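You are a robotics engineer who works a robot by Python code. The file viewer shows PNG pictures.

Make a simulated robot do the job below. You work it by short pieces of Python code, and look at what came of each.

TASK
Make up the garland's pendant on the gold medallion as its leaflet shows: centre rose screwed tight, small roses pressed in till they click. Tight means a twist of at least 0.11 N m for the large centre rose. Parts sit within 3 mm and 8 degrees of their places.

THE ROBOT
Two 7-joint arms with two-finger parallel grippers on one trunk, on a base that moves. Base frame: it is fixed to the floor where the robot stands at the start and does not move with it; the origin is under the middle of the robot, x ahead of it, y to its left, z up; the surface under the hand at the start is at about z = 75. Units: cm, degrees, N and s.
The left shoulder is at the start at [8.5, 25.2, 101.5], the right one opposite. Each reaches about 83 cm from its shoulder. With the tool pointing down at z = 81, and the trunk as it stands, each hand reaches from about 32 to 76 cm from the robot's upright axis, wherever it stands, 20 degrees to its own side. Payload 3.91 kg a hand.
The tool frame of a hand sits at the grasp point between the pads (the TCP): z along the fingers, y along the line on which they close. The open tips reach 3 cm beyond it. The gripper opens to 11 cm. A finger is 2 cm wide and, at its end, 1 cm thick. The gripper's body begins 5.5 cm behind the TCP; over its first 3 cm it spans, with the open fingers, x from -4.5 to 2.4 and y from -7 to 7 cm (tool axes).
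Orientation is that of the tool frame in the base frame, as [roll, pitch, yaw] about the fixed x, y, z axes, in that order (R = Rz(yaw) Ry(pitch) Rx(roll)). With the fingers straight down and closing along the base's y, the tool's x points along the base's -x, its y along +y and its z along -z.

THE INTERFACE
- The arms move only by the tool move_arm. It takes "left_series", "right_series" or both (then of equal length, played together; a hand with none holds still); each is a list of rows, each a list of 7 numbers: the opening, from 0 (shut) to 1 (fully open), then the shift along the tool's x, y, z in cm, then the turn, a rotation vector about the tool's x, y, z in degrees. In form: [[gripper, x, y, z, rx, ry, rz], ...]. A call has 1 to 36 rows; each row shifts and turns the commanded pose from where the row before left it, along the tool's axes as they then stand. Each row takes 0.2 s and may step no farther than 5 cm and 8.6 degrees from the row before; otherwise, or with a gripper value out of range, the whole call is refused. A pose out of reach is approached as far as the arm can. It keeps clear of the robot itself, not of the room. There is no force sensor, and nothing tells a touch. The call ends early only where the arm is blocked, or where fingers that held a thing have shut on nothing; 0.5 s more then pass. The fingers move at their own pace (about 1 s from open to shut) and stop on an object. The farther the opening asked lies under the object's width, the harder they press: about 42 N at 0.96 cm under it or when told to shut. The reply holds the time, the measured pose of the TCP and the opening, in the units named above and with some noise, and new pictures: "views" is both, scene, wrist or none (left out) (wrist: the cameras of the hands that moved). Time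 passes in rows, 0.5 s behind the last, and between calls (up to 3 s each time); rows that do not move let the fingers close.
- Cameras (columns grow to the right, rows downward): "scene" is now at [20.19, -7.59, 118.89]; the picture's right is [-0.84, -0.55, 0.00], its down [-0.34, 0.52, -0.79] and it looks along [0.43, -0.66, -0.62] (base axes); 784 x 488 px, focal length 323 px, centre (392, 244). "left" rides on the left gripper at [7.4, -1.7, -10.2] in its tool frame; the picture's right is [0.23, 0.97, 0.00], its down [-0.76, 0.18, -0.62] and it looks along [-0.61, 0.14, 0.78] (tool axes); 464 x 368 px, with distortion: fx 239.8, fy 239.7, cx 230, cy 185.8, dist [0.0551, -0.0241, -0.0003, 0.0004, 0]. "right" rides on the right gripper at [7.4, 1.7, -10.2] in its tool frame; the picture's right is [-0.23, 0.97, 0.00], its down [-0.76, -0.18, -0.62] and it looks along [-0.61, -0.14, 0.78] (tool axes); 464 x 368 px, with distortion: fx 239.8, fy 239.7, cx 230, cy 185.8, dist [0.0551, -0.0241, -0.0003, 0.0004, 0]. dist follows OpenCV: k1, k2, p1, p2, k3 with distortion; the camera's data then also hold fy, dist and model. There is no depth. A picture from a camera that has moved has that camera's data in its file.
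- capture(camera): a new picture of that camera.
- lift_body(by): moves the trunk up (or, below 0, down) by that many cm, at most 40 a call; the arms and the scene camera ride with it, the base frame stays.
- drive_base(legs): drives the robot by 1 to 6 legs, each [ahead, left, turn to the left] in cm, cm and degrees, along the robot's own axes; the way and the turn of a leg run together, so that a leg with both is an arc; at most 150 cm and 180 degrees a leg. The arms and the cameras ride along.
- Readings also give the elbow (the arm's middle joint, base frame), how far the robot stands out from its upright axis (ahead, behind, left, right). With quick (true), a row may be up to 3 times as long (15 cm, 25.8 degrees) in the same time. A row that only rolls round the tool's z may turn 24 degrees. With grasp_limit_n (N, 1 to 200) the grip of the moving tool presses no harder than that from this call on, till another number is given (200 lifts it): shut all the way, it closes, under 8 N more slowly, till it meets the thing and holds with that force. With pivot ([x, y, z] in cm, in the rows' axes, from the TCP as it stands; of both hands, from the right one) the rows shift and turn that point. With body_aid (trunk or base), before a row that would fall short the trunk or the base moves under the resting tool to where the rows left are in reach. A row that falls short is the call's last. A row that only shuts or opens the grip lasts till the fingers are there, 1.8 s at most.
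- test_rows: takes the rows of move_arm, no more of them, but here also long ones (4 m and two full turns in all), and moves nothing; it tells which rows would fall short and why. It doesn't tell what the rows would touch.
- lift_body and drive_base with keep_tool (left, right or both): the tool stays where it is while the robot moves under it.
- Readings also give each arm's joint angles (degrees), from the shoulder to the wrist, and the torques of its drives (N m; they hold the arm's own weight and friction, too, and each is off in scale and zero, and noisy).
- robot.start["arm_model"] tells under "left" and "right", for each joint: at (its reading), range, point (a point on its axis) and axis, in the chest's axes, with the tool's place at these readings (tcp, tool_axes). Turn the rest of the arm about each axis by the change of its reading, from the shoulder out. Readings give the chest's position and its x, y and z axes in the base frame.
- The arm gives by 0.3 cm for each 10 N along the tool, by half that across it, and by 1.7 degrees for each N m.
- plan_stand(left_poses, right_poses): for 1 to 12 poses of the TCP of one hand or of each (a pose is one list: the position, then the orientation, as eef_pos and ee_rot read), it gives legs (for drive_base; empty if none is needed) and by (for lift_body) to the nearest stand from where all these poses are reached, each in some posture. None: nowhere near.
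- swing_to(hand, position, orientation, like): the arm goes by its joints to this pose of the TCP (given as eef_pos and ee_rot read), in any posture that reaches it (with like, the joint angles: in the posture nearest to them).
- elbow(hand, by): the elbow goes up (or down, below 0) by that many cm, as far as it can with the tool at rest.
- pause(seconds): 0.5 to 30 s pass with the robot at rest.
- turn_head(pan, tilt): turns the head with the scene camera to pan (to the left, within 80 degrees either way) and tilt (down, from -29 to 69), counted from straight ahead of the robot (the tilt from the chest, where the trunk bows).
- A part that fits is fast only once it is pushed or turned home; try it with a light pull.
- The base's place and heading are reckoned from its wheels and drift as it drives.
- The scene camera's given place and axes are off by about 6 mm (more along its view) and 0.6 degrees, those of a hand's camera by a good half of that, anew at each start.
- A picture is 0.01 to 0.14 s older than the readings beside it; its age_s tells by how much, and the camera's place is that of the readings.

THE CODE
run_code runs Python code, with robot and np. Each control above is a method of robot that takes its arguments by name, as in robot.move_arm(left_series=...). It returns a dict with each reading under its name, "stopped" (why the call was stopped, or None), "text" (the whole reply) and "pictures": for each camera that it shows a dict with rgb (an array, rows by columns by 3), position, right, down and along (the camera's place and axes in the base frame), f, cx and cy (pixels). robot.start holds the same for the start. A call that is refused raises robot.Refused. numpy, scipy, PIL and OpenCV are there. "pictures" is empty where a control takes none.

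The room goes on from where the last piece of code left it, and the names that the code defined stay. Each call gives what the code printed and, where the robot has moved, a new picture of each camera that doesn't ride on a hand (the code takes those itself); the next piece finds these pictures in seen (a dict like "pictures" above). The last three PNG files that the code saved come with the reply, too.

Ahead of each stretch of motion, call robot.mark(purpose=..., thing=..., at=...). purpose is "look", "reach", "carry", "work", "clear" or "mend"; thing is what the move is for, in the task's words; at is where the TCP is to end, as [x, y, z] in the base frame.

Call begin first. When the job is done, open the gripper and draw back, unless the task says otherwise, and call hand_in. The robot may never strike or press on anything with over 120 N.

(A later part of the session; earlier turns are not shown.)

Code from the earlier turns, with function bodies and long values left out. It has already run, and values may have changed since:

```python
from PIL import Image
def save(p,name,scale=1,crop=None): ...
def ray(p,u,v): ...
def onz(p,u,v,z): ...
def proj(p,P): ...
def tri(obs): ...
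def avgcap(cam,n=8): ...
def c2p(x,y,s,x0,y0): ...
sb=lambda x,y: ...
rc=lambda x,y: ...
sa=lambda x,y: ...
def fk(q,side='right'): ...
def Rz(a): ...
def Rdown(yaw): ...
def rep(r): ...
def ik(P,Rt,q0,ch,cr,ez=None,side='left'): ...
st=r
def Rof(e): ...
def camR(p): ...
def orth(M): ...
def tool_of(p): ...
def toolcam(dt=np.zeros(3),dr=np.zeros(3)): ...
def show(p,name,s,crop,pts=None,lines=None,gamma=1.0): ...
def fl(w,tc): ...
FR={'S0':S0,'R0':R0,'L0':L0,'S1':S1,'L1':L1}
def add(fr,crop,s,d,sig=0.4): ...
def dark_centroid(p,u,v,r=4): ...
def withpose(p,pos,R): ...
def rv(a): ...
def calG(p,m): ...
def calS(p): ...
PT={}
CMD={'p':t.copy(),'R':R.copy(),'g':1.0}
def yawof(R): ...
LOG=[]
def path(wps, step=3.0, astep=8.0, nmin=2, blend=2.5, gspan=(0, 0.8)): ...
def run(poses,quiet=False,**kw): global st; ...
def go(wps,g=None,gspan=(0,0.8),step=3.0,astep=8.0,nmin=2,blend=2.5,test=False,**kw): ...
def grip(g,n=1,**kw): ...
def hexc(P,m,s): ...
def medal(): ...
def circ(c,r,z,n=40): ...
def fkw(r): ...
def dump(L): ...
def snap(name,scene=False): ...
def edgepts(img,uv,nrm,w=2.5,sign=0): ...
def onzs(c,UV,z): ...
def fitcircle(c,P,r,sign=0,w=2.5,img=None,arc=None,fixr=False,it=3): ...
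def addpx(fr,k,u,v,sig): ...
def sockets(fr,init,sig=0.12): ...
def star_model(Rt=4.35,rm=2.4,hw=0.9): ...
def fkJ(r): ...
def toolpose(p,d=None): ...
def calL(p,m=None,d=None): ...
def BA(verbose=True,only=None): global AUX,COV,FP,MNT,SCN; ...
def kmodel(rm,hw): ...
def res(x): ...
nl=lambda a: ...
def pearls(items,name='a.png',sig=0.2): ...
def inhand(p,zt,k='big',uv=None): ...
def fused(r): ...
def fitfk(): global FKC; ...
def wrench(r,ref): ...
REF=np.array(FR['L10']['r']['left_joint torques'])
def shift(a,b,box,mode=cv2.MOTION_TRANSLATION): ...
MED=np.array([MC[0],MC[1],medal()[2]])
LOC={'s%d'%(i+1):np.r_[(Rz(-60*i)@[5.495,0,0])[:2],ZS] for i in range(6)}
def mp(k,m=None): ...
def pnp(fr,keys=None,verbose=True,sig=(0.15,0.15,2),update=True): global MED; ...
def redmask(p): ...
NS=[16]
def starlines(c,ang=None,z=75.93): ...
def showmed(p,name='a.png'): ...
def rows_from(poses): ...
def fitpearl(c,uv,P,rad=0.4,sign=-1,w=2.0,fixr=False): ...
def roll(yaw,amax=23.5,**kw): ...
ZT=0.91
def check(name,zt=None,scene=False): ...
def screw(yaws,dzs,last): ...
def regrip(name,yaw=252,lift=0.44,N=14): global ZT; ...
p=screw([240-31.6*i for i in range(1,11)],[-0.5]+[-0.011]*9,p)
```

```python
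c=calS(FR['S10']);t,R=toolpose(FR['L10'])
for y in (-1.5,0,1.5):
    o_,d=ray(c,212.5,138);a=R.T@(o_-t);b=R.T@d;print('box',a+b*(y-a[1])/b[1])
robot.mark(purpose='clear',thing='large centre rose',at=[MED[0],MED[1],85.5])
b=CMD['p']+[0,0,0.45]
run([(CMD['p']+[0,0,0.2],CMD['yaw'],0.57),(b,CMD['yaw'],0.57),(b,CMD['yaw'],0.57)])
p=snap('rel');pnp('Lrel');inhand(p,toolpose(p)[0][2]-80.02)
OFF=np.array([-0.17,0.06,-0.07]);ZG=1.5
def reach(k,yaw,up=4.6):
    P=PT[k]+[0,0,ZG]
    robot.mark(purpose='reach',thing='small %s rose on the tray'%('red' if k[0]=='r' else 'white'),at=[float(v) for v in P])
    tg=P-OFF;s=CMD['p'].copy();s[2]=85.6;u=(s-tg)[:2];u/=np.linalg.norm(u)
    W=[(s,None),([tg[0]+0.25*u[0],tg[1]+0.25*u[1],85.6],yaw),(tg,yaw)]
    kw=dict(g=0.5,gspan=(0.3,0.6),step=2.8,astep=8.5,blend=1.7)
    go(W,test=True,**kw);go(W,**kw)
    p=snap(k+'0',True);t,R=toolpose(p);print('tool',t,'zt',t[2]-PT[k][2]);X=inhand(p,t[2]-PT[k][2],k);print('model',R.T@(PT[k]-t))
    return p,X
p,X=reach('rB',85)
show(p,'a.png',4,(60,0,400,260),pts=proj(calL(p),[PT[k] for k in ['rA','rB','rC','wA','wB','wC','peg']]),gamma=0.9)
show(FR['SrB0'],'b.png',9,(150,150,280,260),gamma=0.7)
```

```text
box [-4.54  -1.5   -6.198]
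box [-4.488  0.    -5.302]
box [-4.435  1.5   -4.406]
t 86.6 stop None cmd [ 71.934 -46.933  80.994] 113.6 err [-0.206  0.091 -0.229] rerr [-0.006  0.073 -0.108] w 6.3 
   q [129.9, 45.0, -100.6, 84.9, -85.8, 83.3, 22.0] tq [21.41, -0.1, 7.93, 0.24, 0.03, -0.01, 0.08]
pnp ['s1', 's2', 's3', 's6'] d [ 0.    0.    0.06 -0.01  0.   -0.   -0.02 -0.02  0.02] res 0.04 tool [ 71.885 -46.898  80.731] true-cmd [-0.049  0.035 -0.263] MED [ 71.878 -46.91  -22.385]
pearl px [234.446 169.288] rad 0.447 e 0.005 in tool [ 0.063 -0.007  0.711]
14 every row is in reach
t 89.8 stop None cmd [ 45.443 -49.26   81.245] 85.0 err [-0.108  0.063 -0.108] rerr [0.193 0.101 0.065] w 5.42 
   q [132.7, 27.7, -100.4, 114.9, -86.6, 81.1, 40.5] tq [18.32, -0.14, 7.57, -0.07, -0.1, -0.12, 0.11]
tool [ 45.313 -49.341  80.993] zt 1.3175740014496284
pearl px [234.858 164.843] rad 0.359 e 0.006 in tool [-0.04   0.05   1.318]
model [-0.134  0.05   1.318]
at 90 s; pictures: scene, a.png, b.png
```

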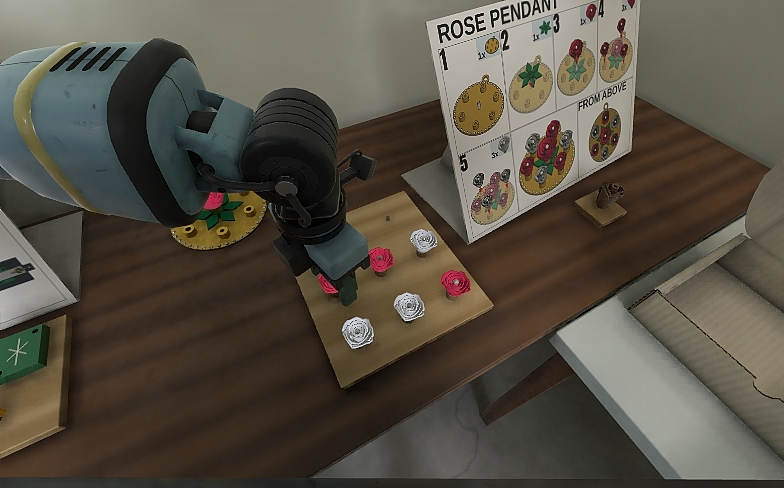

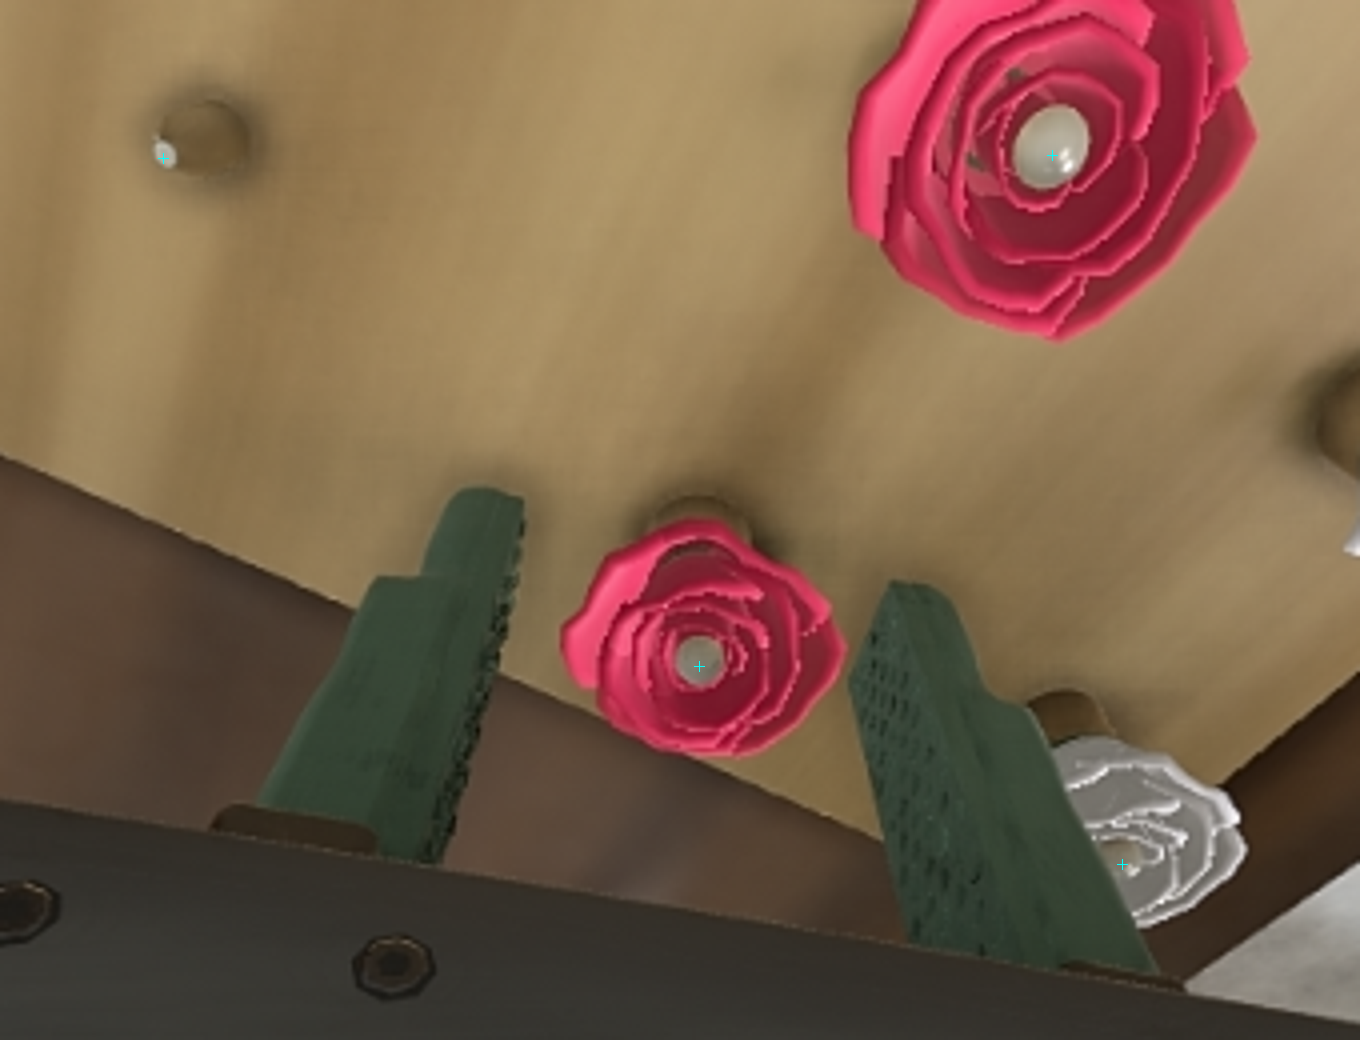

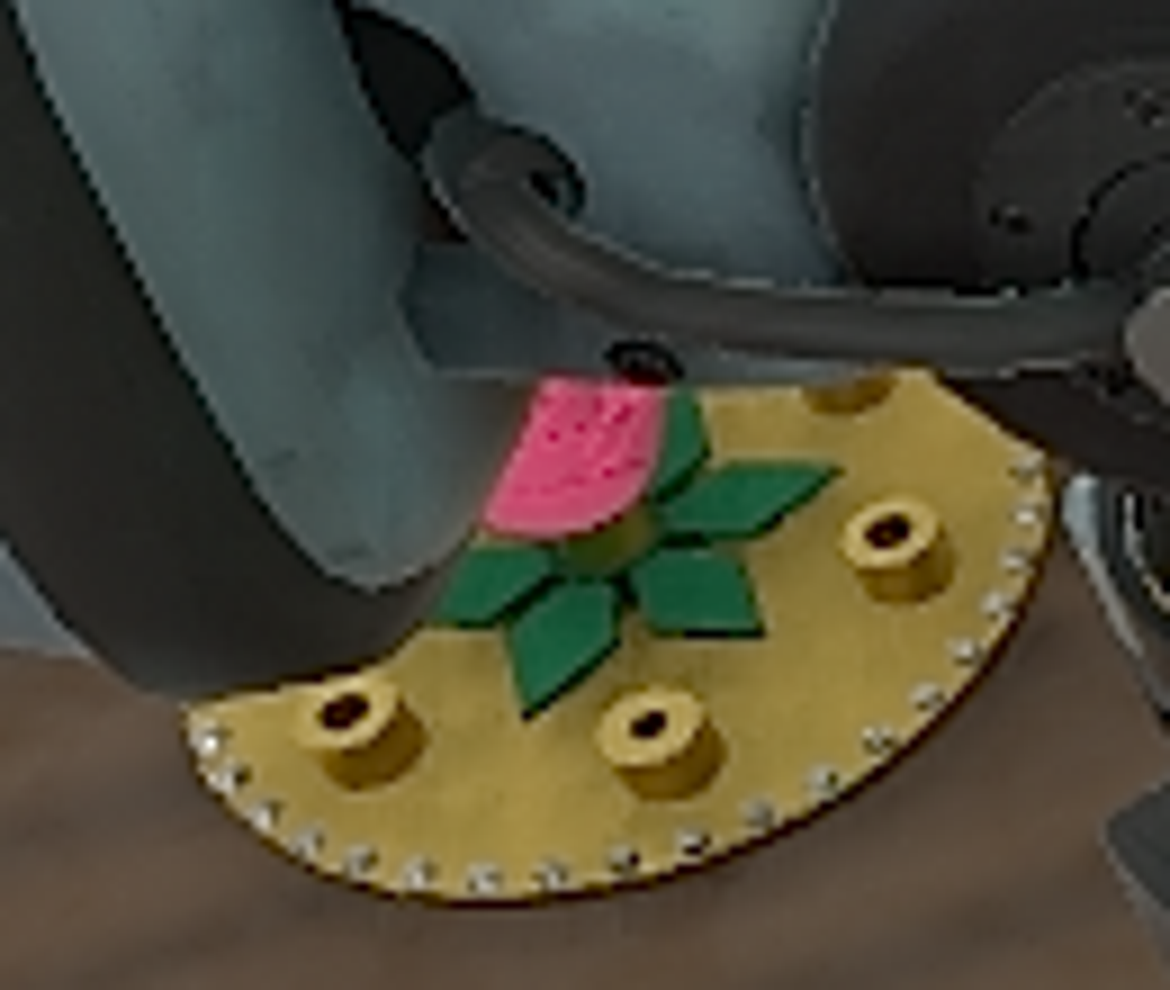

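```python
FKSKIP=set(range(14,len(LOG)-2))
def fitfk():
    global FKC
    L=[r for i,r in enumerate(LOG) if i not in FKSKIP or i%6==0]+[FR['L1']['r']]
    A=np.vstack([fkJ(r) for r in L]);b=np.concatenate([0.5*r['tcp']+0.5*np.array(r['left_eef_pos'])-fkw(r)[0] for r in L])
    FKC=np.linalg.solve(A.T@A/0.12**2+np.eye(24)/0.05**2,A.T@b/0.12**2)
pearls([('LrB0','rB'),('LrB0','rA')],'b.png',0.15);add('LrB0',(60,0),4,{'peg':(164,153)},0.3)
BA(only=['rA','rB','rC','wA','wB','wC','stud']);print(medal())
t,R=toolpose(FR['LrB0']);q=R.T@(PT['rB']-t);ZT=q[2];print(t,q)
if np.hypot(*q[:2])<0.13:
    grip(0.15,grasp_limit_n=25)
    p=snap('rB1');X=inhand(p,ZT,'rB')
    a=show(FR['LrB0'],None,7,(170,105,300,205));b=show(p,None,7,(170,105,300,205))
    im=Image.new('RGB',(1820,700));im.paste(a,(0,0));im.paste(b,(910,0));im.save('a.png')
```

```text
LrB0 rB [234.858 164.84 ] [ 0.399 -1.357] 0.361 0.006
LrB0 rA [322.181  36.564] [-0.488 -2.014] 0.348 0.003
S0 rms 0.24  []
R0 rms 0.29  []
S1 rms 0.26  []
L1 rms 0.26 [ 0.06  0.02 -0.02  0.01 -0.04  0.02] []
L0 rms 0.03 [-0. -0.  0. -0. -0. -0.] []
L2 rms 0.21 [-0.03  0.02 -0.03 -0.01  0.04 -0.02] []
L3 rms 0.15 [-0.02  0.02 -0.02  0.   -0.    0.  ] []
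L5 rms 0.06 [-0.03 -0.02 -0.02 -0.01  0.    0.04] []
L6 rms 0.05 [ 0.01  0.01 -0.01 -0.   -0.    0.02] []
L7 rms 0.13 [-0.01 -0.02 -0.   -0.01 -0.01  0.01] []
L10 rms 0.03 [ 0.03  0.    0.04 -0.   -0.01 -0.03] []
L8 rms 0.05 [-0.01 -0.06  0.   -0.    0.   -0.  ] []
LrB0 rms 0.04 [ 0.    0.03  0.06 -0.01 -0.   -0.01] []
fing [0.072 0.965] [[-0.1, 0.3], [-0.2, 0.1], [-0.3, 0.2], [-0.1, -0.3], [-0.1, 0.4], [-0.4, 0.2], [-0.4, 0.6], [-0.5, -0.7], [-0.0, -0.4], [-0.3, -0.1]]
cost 56.3 mount [-0.233 -0.217  0.188  0.168  0.136 -0.244] +- [0.029 0.021 0.048 0.055 0.067 0.076]
scene [-0.171  0.237  0.041 -0.021 -0.303  0.115] odo [ 0.372 -0.179  0.088]
rA [ 42.79  -55.711  79.687] [0.03 0.02 0.06]
rB [ 45.267 -49.187  79.7  ] [0.02 0.03 0.05]
rC [ 32.795 -59.383  79.699] [0.04 0.05 0.06]
wB [ 35.274 -52.859  79.702] [0.04 0.05 0.06]
wC [ 37.771 -46.32   79.699] [0.04 0.05 0.06]
wA [ 40.279 -62.254  79.673] [0.03 0.04 0.06]
stud [ 71.813 -46.872  77.34 ] [0.03 0.03 0.06]
(array([ 71.813, -46.871,  76.485]), np.float64(5.488487506692018), np.float64(-20.32444708013786))
[ 45.316 -49.267  81.06 ] [-0.072  0.055  1.36 ]
t 91.1 stop None cmd [ 45.443 -49.26   81.245] 85.0 err [-0.12  0.07 -0.11] rerr [0.178 0.112 0.066] w 3.3 
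   q [132.7, 27.7, -100.3, 114.9, -86.6, 81.1, 40.5] tq [18.81, 0.23, 7.8, 0.31, -0.03, -0.03, 0.11]
pearl px [234.27  164.864] rad 0.361 e 0.011 in tool [-0.079  0.025  1.36 ]
at 91 s; pictures: scene, b.png, a.png
```

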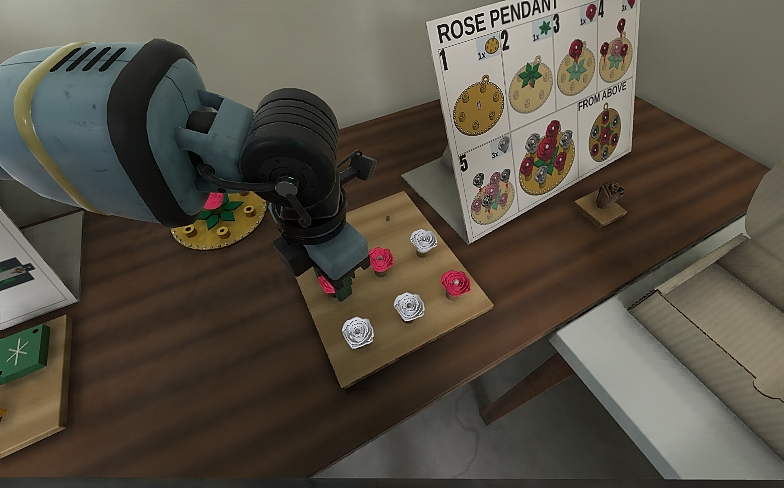

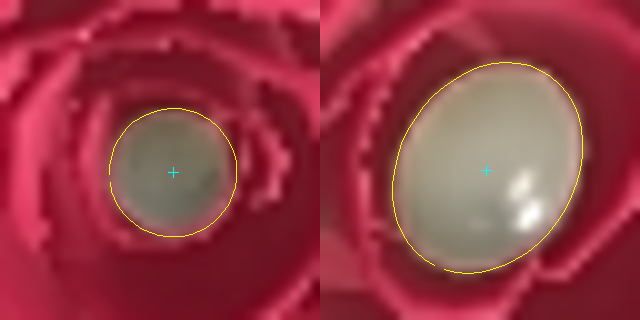

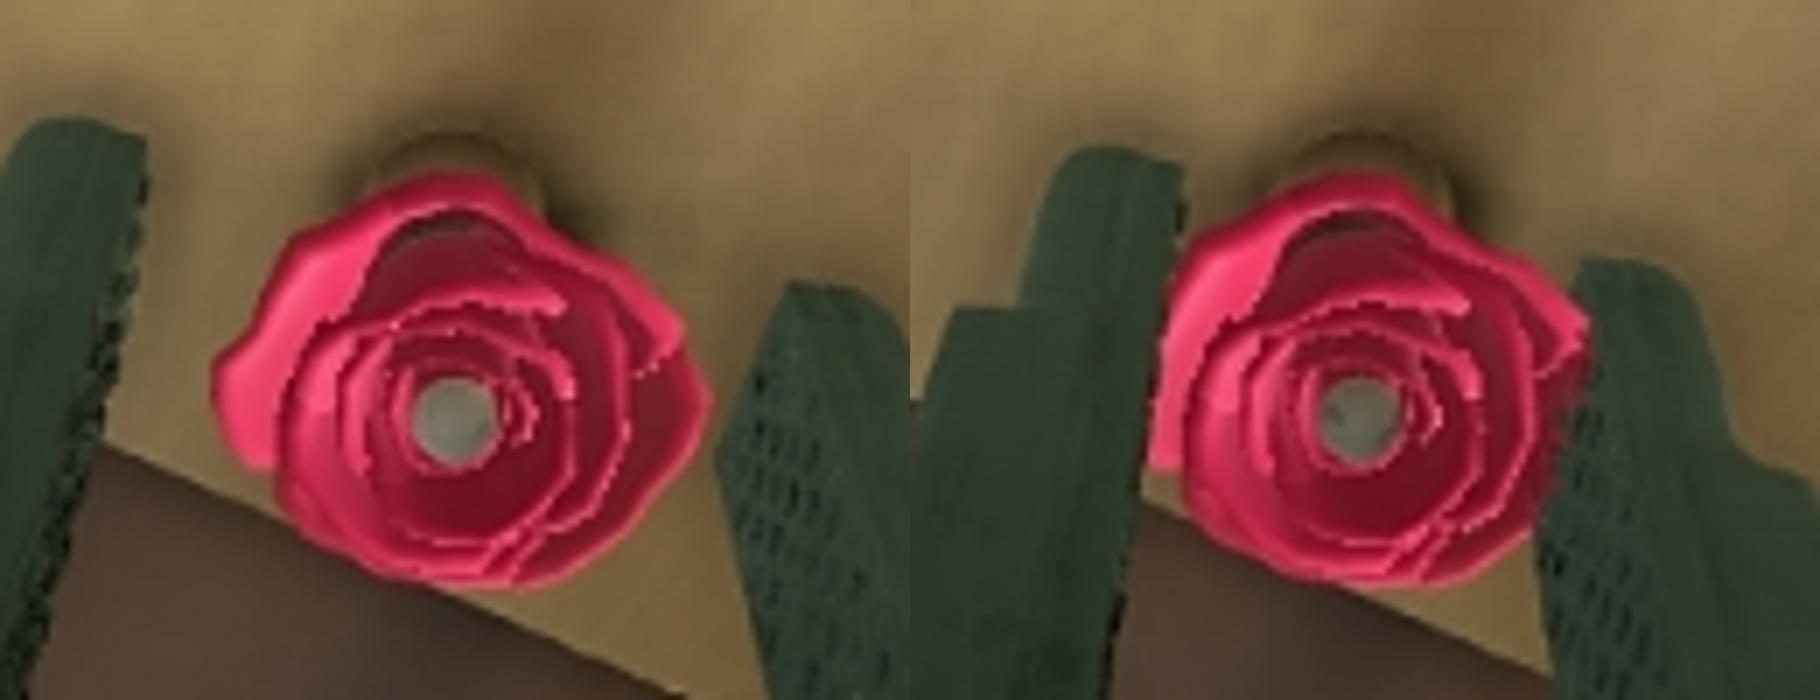

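```python
ZS=medal()[0][2]
for k in LOC: LOC[k][2]=PT[k][2]
MED+=[0.017,0.025,0];print(MED)
def pinoff(p,X,sock):
    t,R=toolpose(p);pe=t+R@X;pin=t+R@(X+[0,0,3.3]);d=mp(sock)-pin
    print('pearl z',round(pe[2],3),'socket - pin',d[:2]);return np.r_[d[:2],0]
def carry(k,sock,yaw,X,zt=84.0,keys=None,via=None):
    R=Rdown(yaw);P=mp(sock)-R@[X[0],X[1],0]+[0,0,X[2]+3.95]
    robot.mark(purpose='carry',thing='small %s rose to its socket on the medallion'%('red' if k[0]=='r' else 'white'),at=[float(P[0]),float(P[1]),float(P[2]-1.2)])
    tg=P-OFF;s=CMD['p'].copy();s[2]=zt;u=(s-tg)[:2];u/=np.linalg.norm(u)
    W=[(s,None)]+(via or [])+[([tg[0]+0.25*u[0],tg[1]+0.25*u[1],zt],yaw),(tg,yaw)]
    kw=dict(step=2.8,astep=8.5,blend=1.4)
    go(W,test=True,**kw);go(W,**kw)
    global REF
    REF=np.array(st['left_joint torques'])
    p=snap(k+'2',True);pnp('L'+k+'2',keys,sig=(0.05,0.05,0.3));X=inhand(p,X[2],k)
    return p,X,pinoff(p,X,sock)
OFF=np.array([-0.13,0.04,-0.2])
p,X,d=carry('rB','s5',80,X,keys=['s1','s4','s6','loop'])
showmed(p);show(FR['SrB2'],'b.png',9,(140,160,270,260),gamma=0.7)
```

```text
[ 71.895 -46.885 -22.385]
13 every row is in reach
t 94.1 stop None cmd [ 71.308 -41.56   81.996] 80.0 err [-0.105  0.09  -0.131] rerr [0.042 0.009 0.046] w 3.33 
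   q [130.6, 54.4, -99.9, 96.0, -87.1, 84.6, -9.7] tq [18.17, -0.25, 7.91, 0.38, -0.09, -0.13, 0.16]
pnp ['s4', 's6'] d [ 0.07 -0.01  0.08 -0.01 -0.01  0.01 -0.07  0.01  0.06] res 0.04 tool [ 71.254 -41.465  81.849] true-cmd [-0.054  0.095 -0.148] MED [ 71.822 -46.878 -22.326]
pearl px [234.221 164.698] rad 0.359 e 0.011 in tool [-0.068  0.02   1.36 ]
pearl z 80.488 socket - pin [-0.157 -0.044]
at 94 s; pictures: scene, a.png, b.png
```

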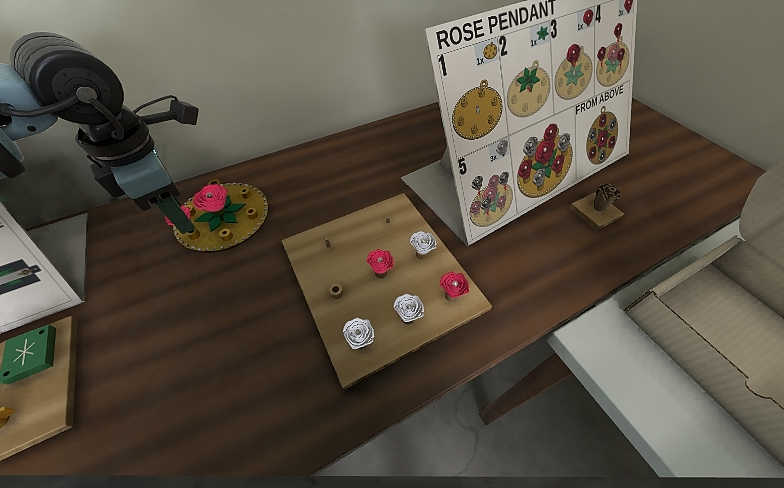

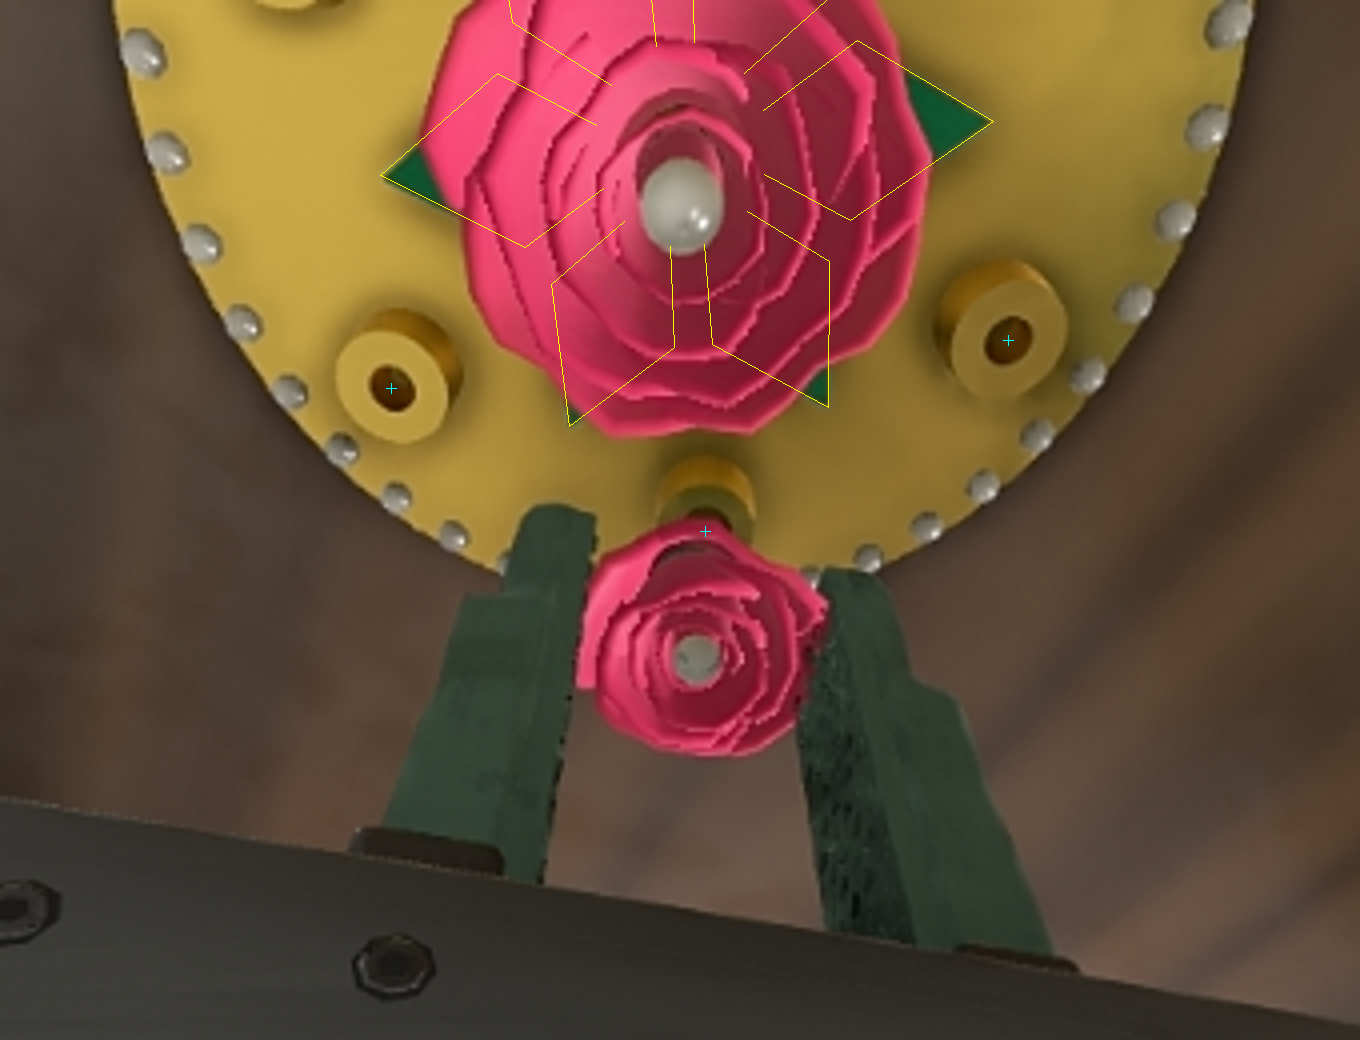

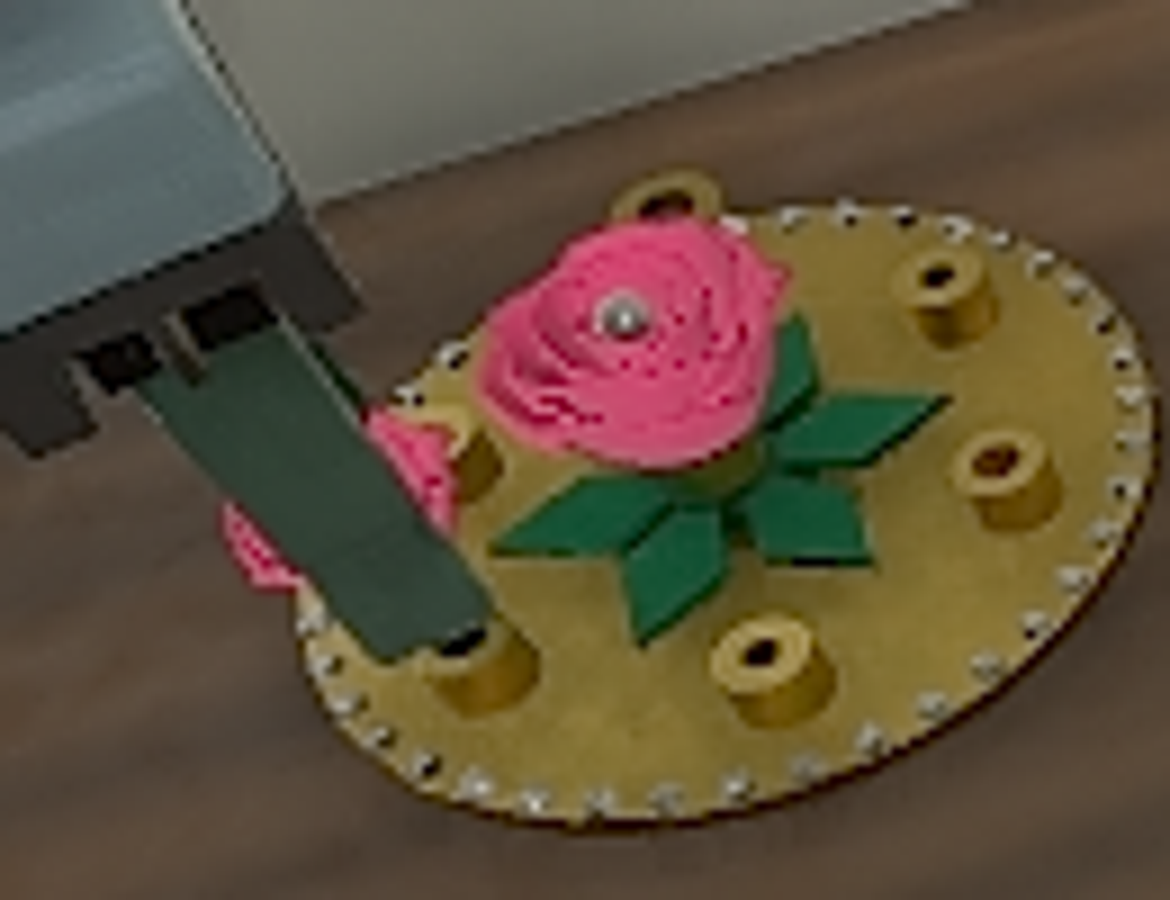

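```python
c=calS(FR['SrB2']);u,v,_=dark_centroid(c,*proj(c,np.r_[PT['rB'][:2],77.2])[0],4);o_,dd=ray(c,u,v);s_=((PT['rB']-o_)[:2]@dd[:2])/(dd[:2]@dd[:2]);print('holder top',o_+s_*dd)
def state(name,k,sock,keys,zt,scene=False):
    p=snap(name,scene);pnp('L'+name,keys,sig=(0.05,0.05,0.3));X=inhand(p,zt,k);d=pinoff(p,X,sock);print('force',wrench(st,REF)[0]);return p,X,d
b=CMD['p']+d
run([(b+[0,0,-0.1],CMD['yaw'],CMD['g'])]+[(b+[0,0,z],CMD['yaw'],CMD['g']) for z in (-0.25,-0.5,-0.8,-1.05,-1.2)])
p,X,d=state('rB3','rB','s5',['s4','s6'],ZT);showmed(p)
```

```text
holder top [ 45.285 -49.154  77.344]
t 95.5 stop None cmd [ 71.151 -41.604  80.796] 80.0 err [-0.023  0.195 -0.177] rerr [ 0.22  -0.001  0.09 ] w 3.33 
   q [129.3, 54.2, -100.2, 96.1, -88.0, 83.4, -9.2] tq [18.54, -0.12, 8.09, 0.47, -0.04, -0.13, 0.13]
pnp ['s4', 's6'] d [ 0.02 -0.02  0.08 -0.01 -0.    0.   -0.02  0.02  0.03] res 0.03 tool [ 71.032 -41.518  80.641] true-cmd [-0.119  0.086 -0.155] MED [ 71.803 -46.86  -22.293]
pearl px [234.304 164.699] rad 0.36 e 0.012 in tool [-0.067  0.024  1.36 ]
pearl z 79.281 socket - pin [0.047 0.02 ]
force [ 0.2 -0.  -0.7]
at 96 s; pictures: scene, a.png
```

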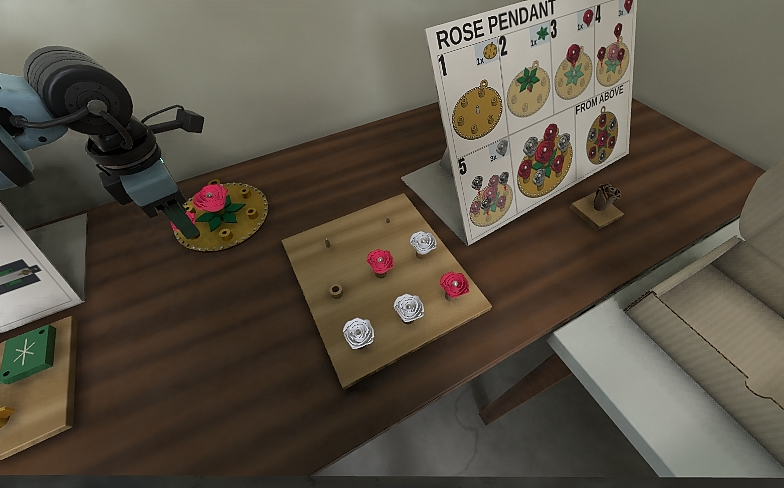

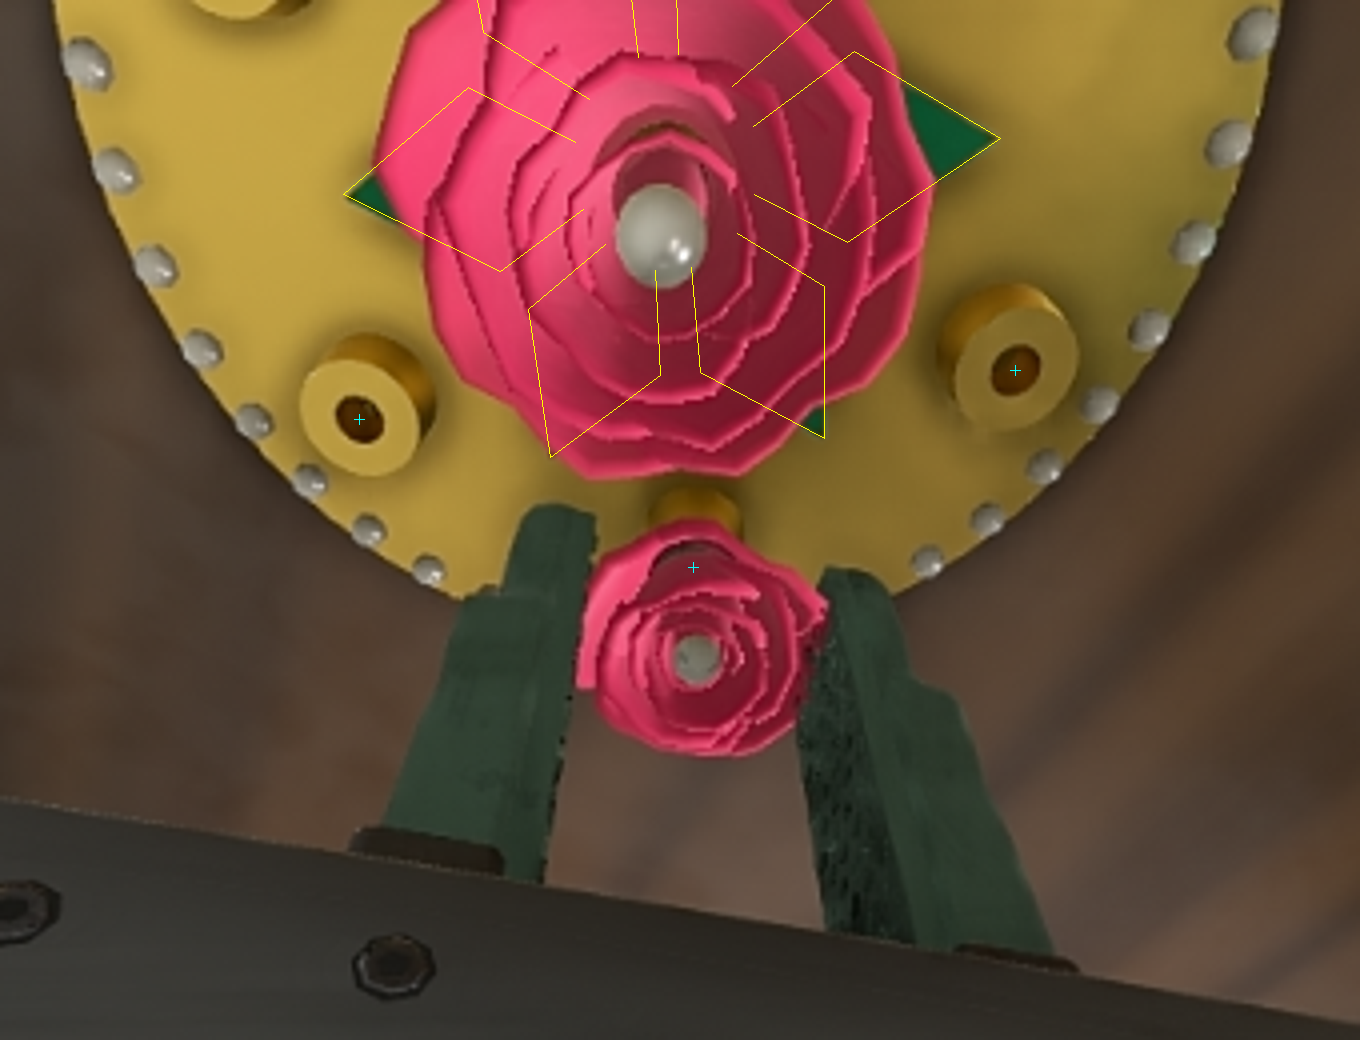

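```python
P=mp('s5');robot.mark(purpose='work',thing='small red rose: press in till it clicks',at=[P[0],P[1],80.2])
def dz(zs,d=np.zeros(3),**kw):
    b=CMD['p']+d;return run([(b+[0,0,z],CMD['yaw'],CMD['g']) for z in zs],**kw)
dz([-0.25,-0.5,-0.7],0.7*d)
p,X,d=state('rB4','rB','s5',['s4','s6'],ZT)
dz([-0.25,-0.5])
p,X,d=state('rB5','rB','s5',['s4','s6'],ZT);showmed(p)
```

```text
t 96.4 stop None cmd [ 71.185 -41.59   80.096] 80.0 err [-0.113  0.182  0.063] rerr [0.28  0.339 0.066] w 3.33 
   q [128.7, 54.0, -100.2, 95.7, -88.1, 83.1, -9.5] tq [15.67, -1.73, 6.83, -0.26, -0.54, -0.72, 0.06]
pnp ['s4', 's6'] d [ 0.03  0.01  0.11 -0.01 -0.01  0.01 -0.03 -0.01 -0.13] res 0.04 tool [ 71.04  -41.502  80.221] true-cmd [-0.145  0.088  0.125] MED [ 71.772 -46.871 -22.427]
pearl px [234.249 164.718] rad 0.358 e 0.012 in tool [-0.069  0.022  1.36 ]
pearl z 78.861 socket - pin [ 0.039 -0.015]
force [-2.2  3.3  6.2]
t 97.1 stop None cmd [ 71.185 -41.59   79.596] 80.0 err [-0.115  0.19   0.564] rerr [0.212 0.295 0.063] w 3.33 
   q [128.6, 54.0, -100.1, 95.5, -88.1, 83.1, -9.6] tq [11.47, -2.27, 4.25, 0.22, -0.38, -1.22, 0.06]
pnp ['s4', 's6'] d [ 0.01  0.01 -0.04  0.   -0.    0.   -0.01 -0.01  0.04] res 0.02 tool [ 71.022 -41.511  80.227] true-cmd [-0.163  0.08   0.63 ] MED [ 71.759 -46.879 -22.389]
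pearl px [234.26  164.723] rad 0.358 e 0.011 in tool [-0.069  0.022  1.36 ]
pearl z 78.867 socket - pin [ 0.039 -0.011]
force [-1.3  5.8 15.7]
at 97 s; pictures: scene, a.png
```

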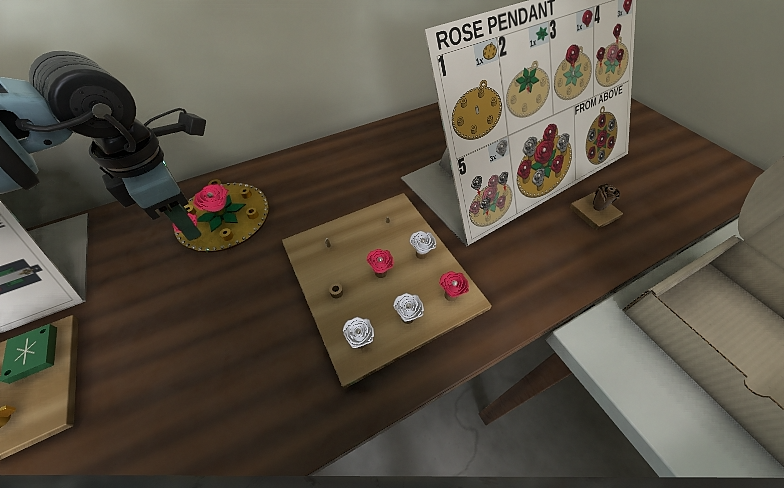

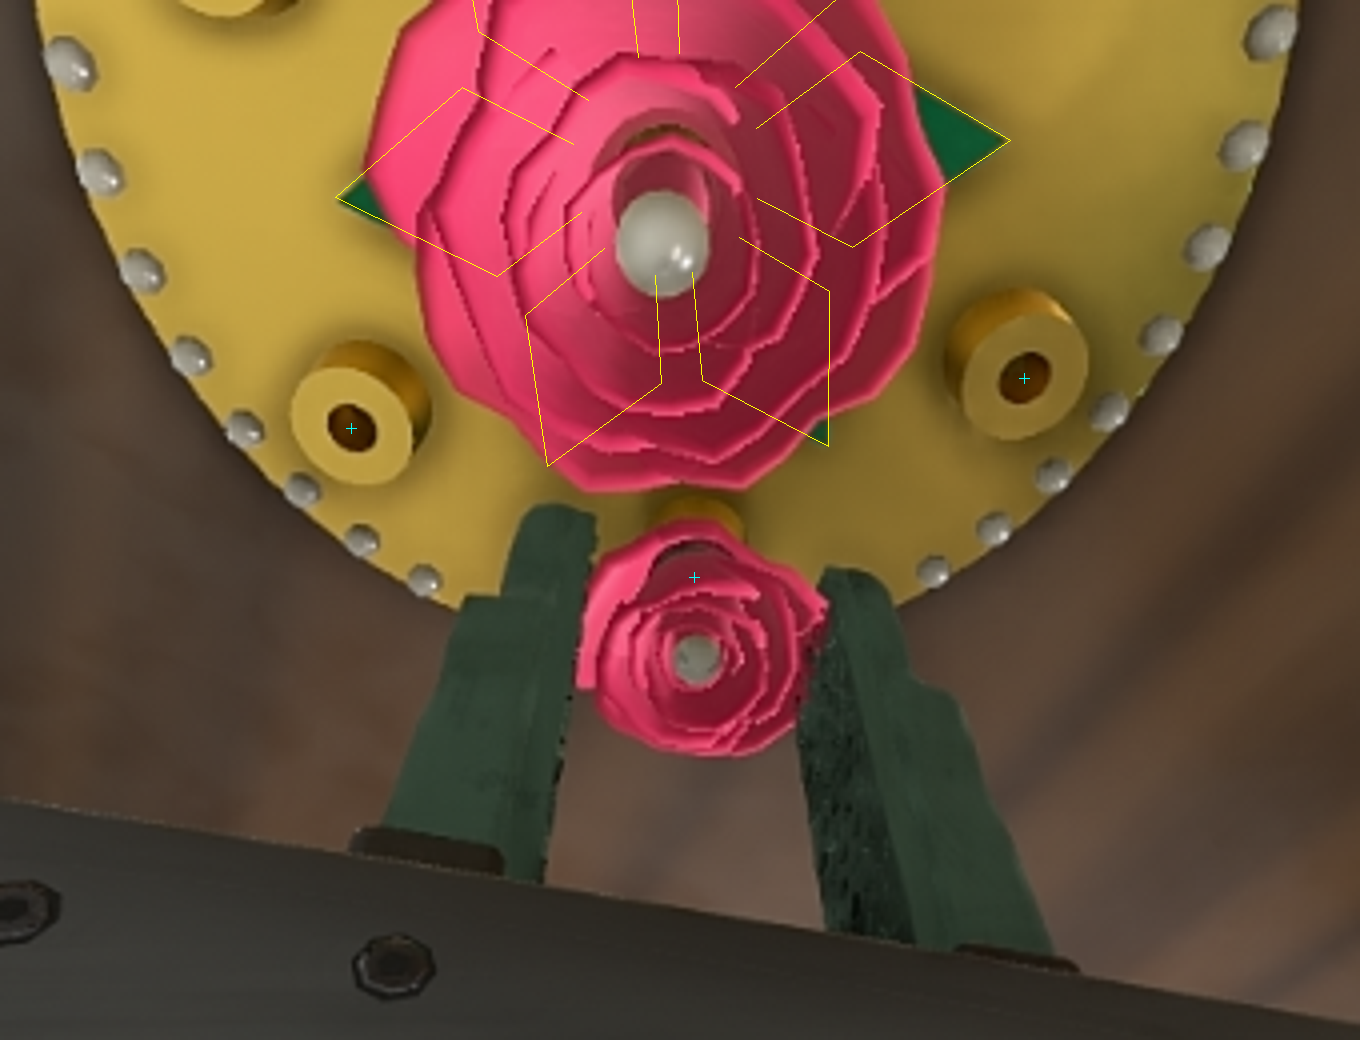

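```python
dz([0.45,0.8,1.05])
p,X,d=state('rB6','rB','s5',['s4','s6'],ZT,True);showmed(p)
print(np.array(FR['LrB5']['U']),np.array(p['U']))
```

```text
t 97.9 stop None cmd [ 71.185 -41.59   80.646] 80.0 err [-0.097  0.099 -0.356] rerr [0.377 0.069 0.083] w 3.33 
   q [128.8, 54.1, -99.9, 95.9, -88.2, 83.6, -9.3] tq [20.66, -0.07, 8.92, 0.6, -0.04, -0.09, 0.14]
pnp ['s4', 's6'] d [-0.04  0.02 -0.15  0.01  0.01 -0.01  0.04 -0.02  0.02] res 0.06 tool [ 71.047 -41.545  80.246] true-cmd [-0.137  0.045 -0.401] MED [ 71.797 -46.898 -22.364]
pearl px [234.226 164.691] rad 0.359 e 0.012 in tool [-0.068  0.02   1.36 ]
pearl z 78.886 socket - pin [ 0.038 -0.009]
force [ 0.2 -0.3 -4.2]
[[315.707  94.159]
 [147.604 106.652]] [[315.625  94.142]
 [147.587 106.652]]
at 98 s; pictures: scene, a.png
```

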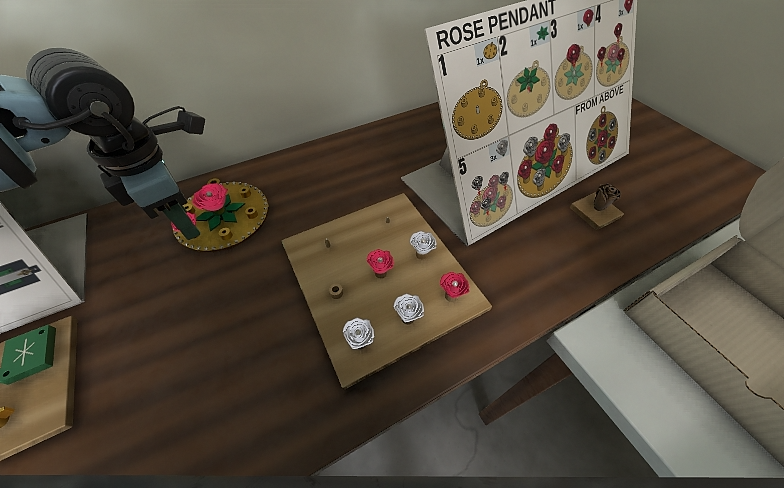

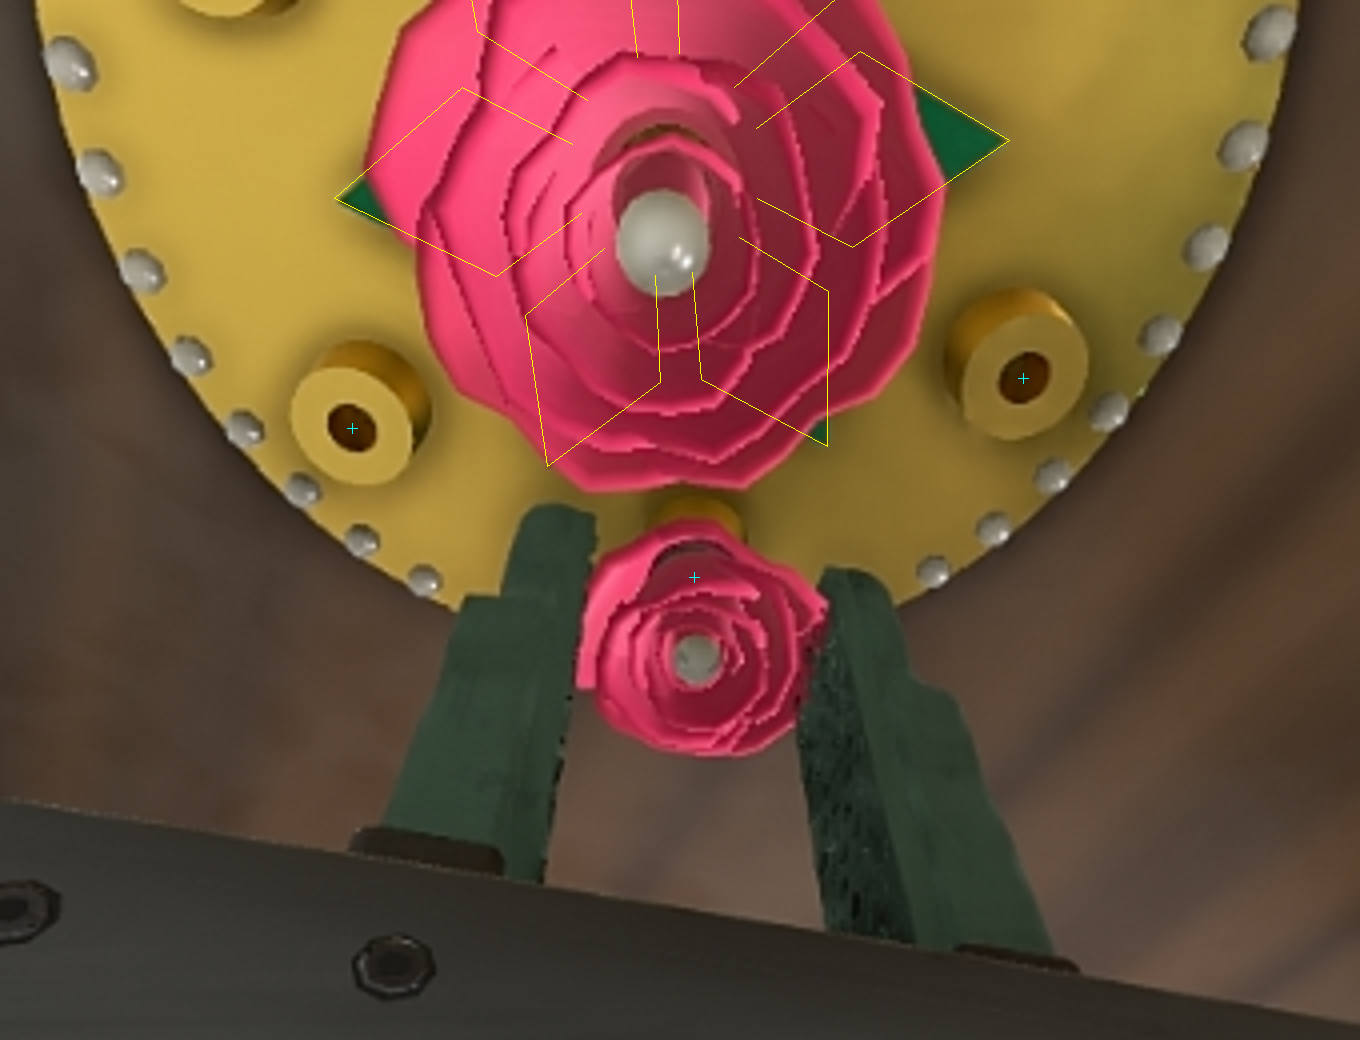

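```python
def release(k,g=0.44):
    robot.mark(purpose='clear',thing='small %s rose'%('red' if k[0]=='r' else 'white'),at=[float(CMD['p'][0]),float(CMD['p'][1]),85.0])
    grip(g)
def reach(k,yaw,zt=85.0,via=None):
    P=PT[k]+[0,0,ZG]
    robot.mark(purpose='reach',thing='small %s rose on the tray'%('red' if k[0]=='r' else 'white'),at=[float(v) for v in P])
    tg=P-OFF;s=CMD['p'].copy();s[2]=zt;u=(s-tg)[:2];u/=np.linalg.norm(u)
    W=[(s,None)]+(via or [])+[([tg[0]+0.25*u[0],tg[1]+0.25*u[1],85.0],yaw),(tg,yaw)]
    kw=dict(g=0.5,gspan=(0.3,0.6),step=2.8,astep=8.5,blend=1.5)
    go(W,test=True,**kw);go(W,**kw)
    p=snap(k+'0',True);t,R=toolpose(p);print('tool',t,'zt',t[2]-PT[k][2]);X=inhand(p,t[2]-PT[k][2],k);print('model',R.T@(PT[k]-t))
    return p,X
FKSKIP|=set(range(len(LOG)-3,len(LOG)))
OFF=np.array([-0.12,0.03,-0.17])
release('rB')
p,X=reach('rA',55)
show(p,'a.png',3,(0,0,464,280),pts=proj(calL(p),[PT[k] for k in ['rA','rC','wA','wB','wC','peg']]),gamma=0.9)
show(FR['SrA0'],'b.png',9,(150,160,280,260),gamma=0.7)
```

```text
t 99.1 stop None cmd [ 71.185 -41.59   80.646] 80.0 err [-0.079  0.109 -0.23 ] rerr [0.27  0.155 0.207] w 4.87 
   q [128.8, 54.2, -99.9, 95.8, -88.1, 83.6, -9.5] tq [18.44, -0.28, 8.17, 0.53, -0.06, -0.11, 0.07]
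16 every row is in reach
t 102.9 stop None cmd [ 42.91  -55.741  81.357] 55.0 err [ 0.01   0.195 -0.217] rerr [ 0.068 -0.038 -0.1  ] w 5.45 
   q [128.8, 16.7, -97.9, 101.0, -87.3, 82.8, 7.9] tq [20.69, 1.01, 8.1, 0.42, -0.04, -0.06, 0.09]
tool [ 42.863 -55.604  81.086] zt 1.3989736621884532
pearl px [235.358 161.325] rad 0.343 e 0.006 in tool [0.141 0.034 1.399]
model [ 0.132 -0.003  1.399]
at 103 s; pictures: scene, a.png, b.png
```

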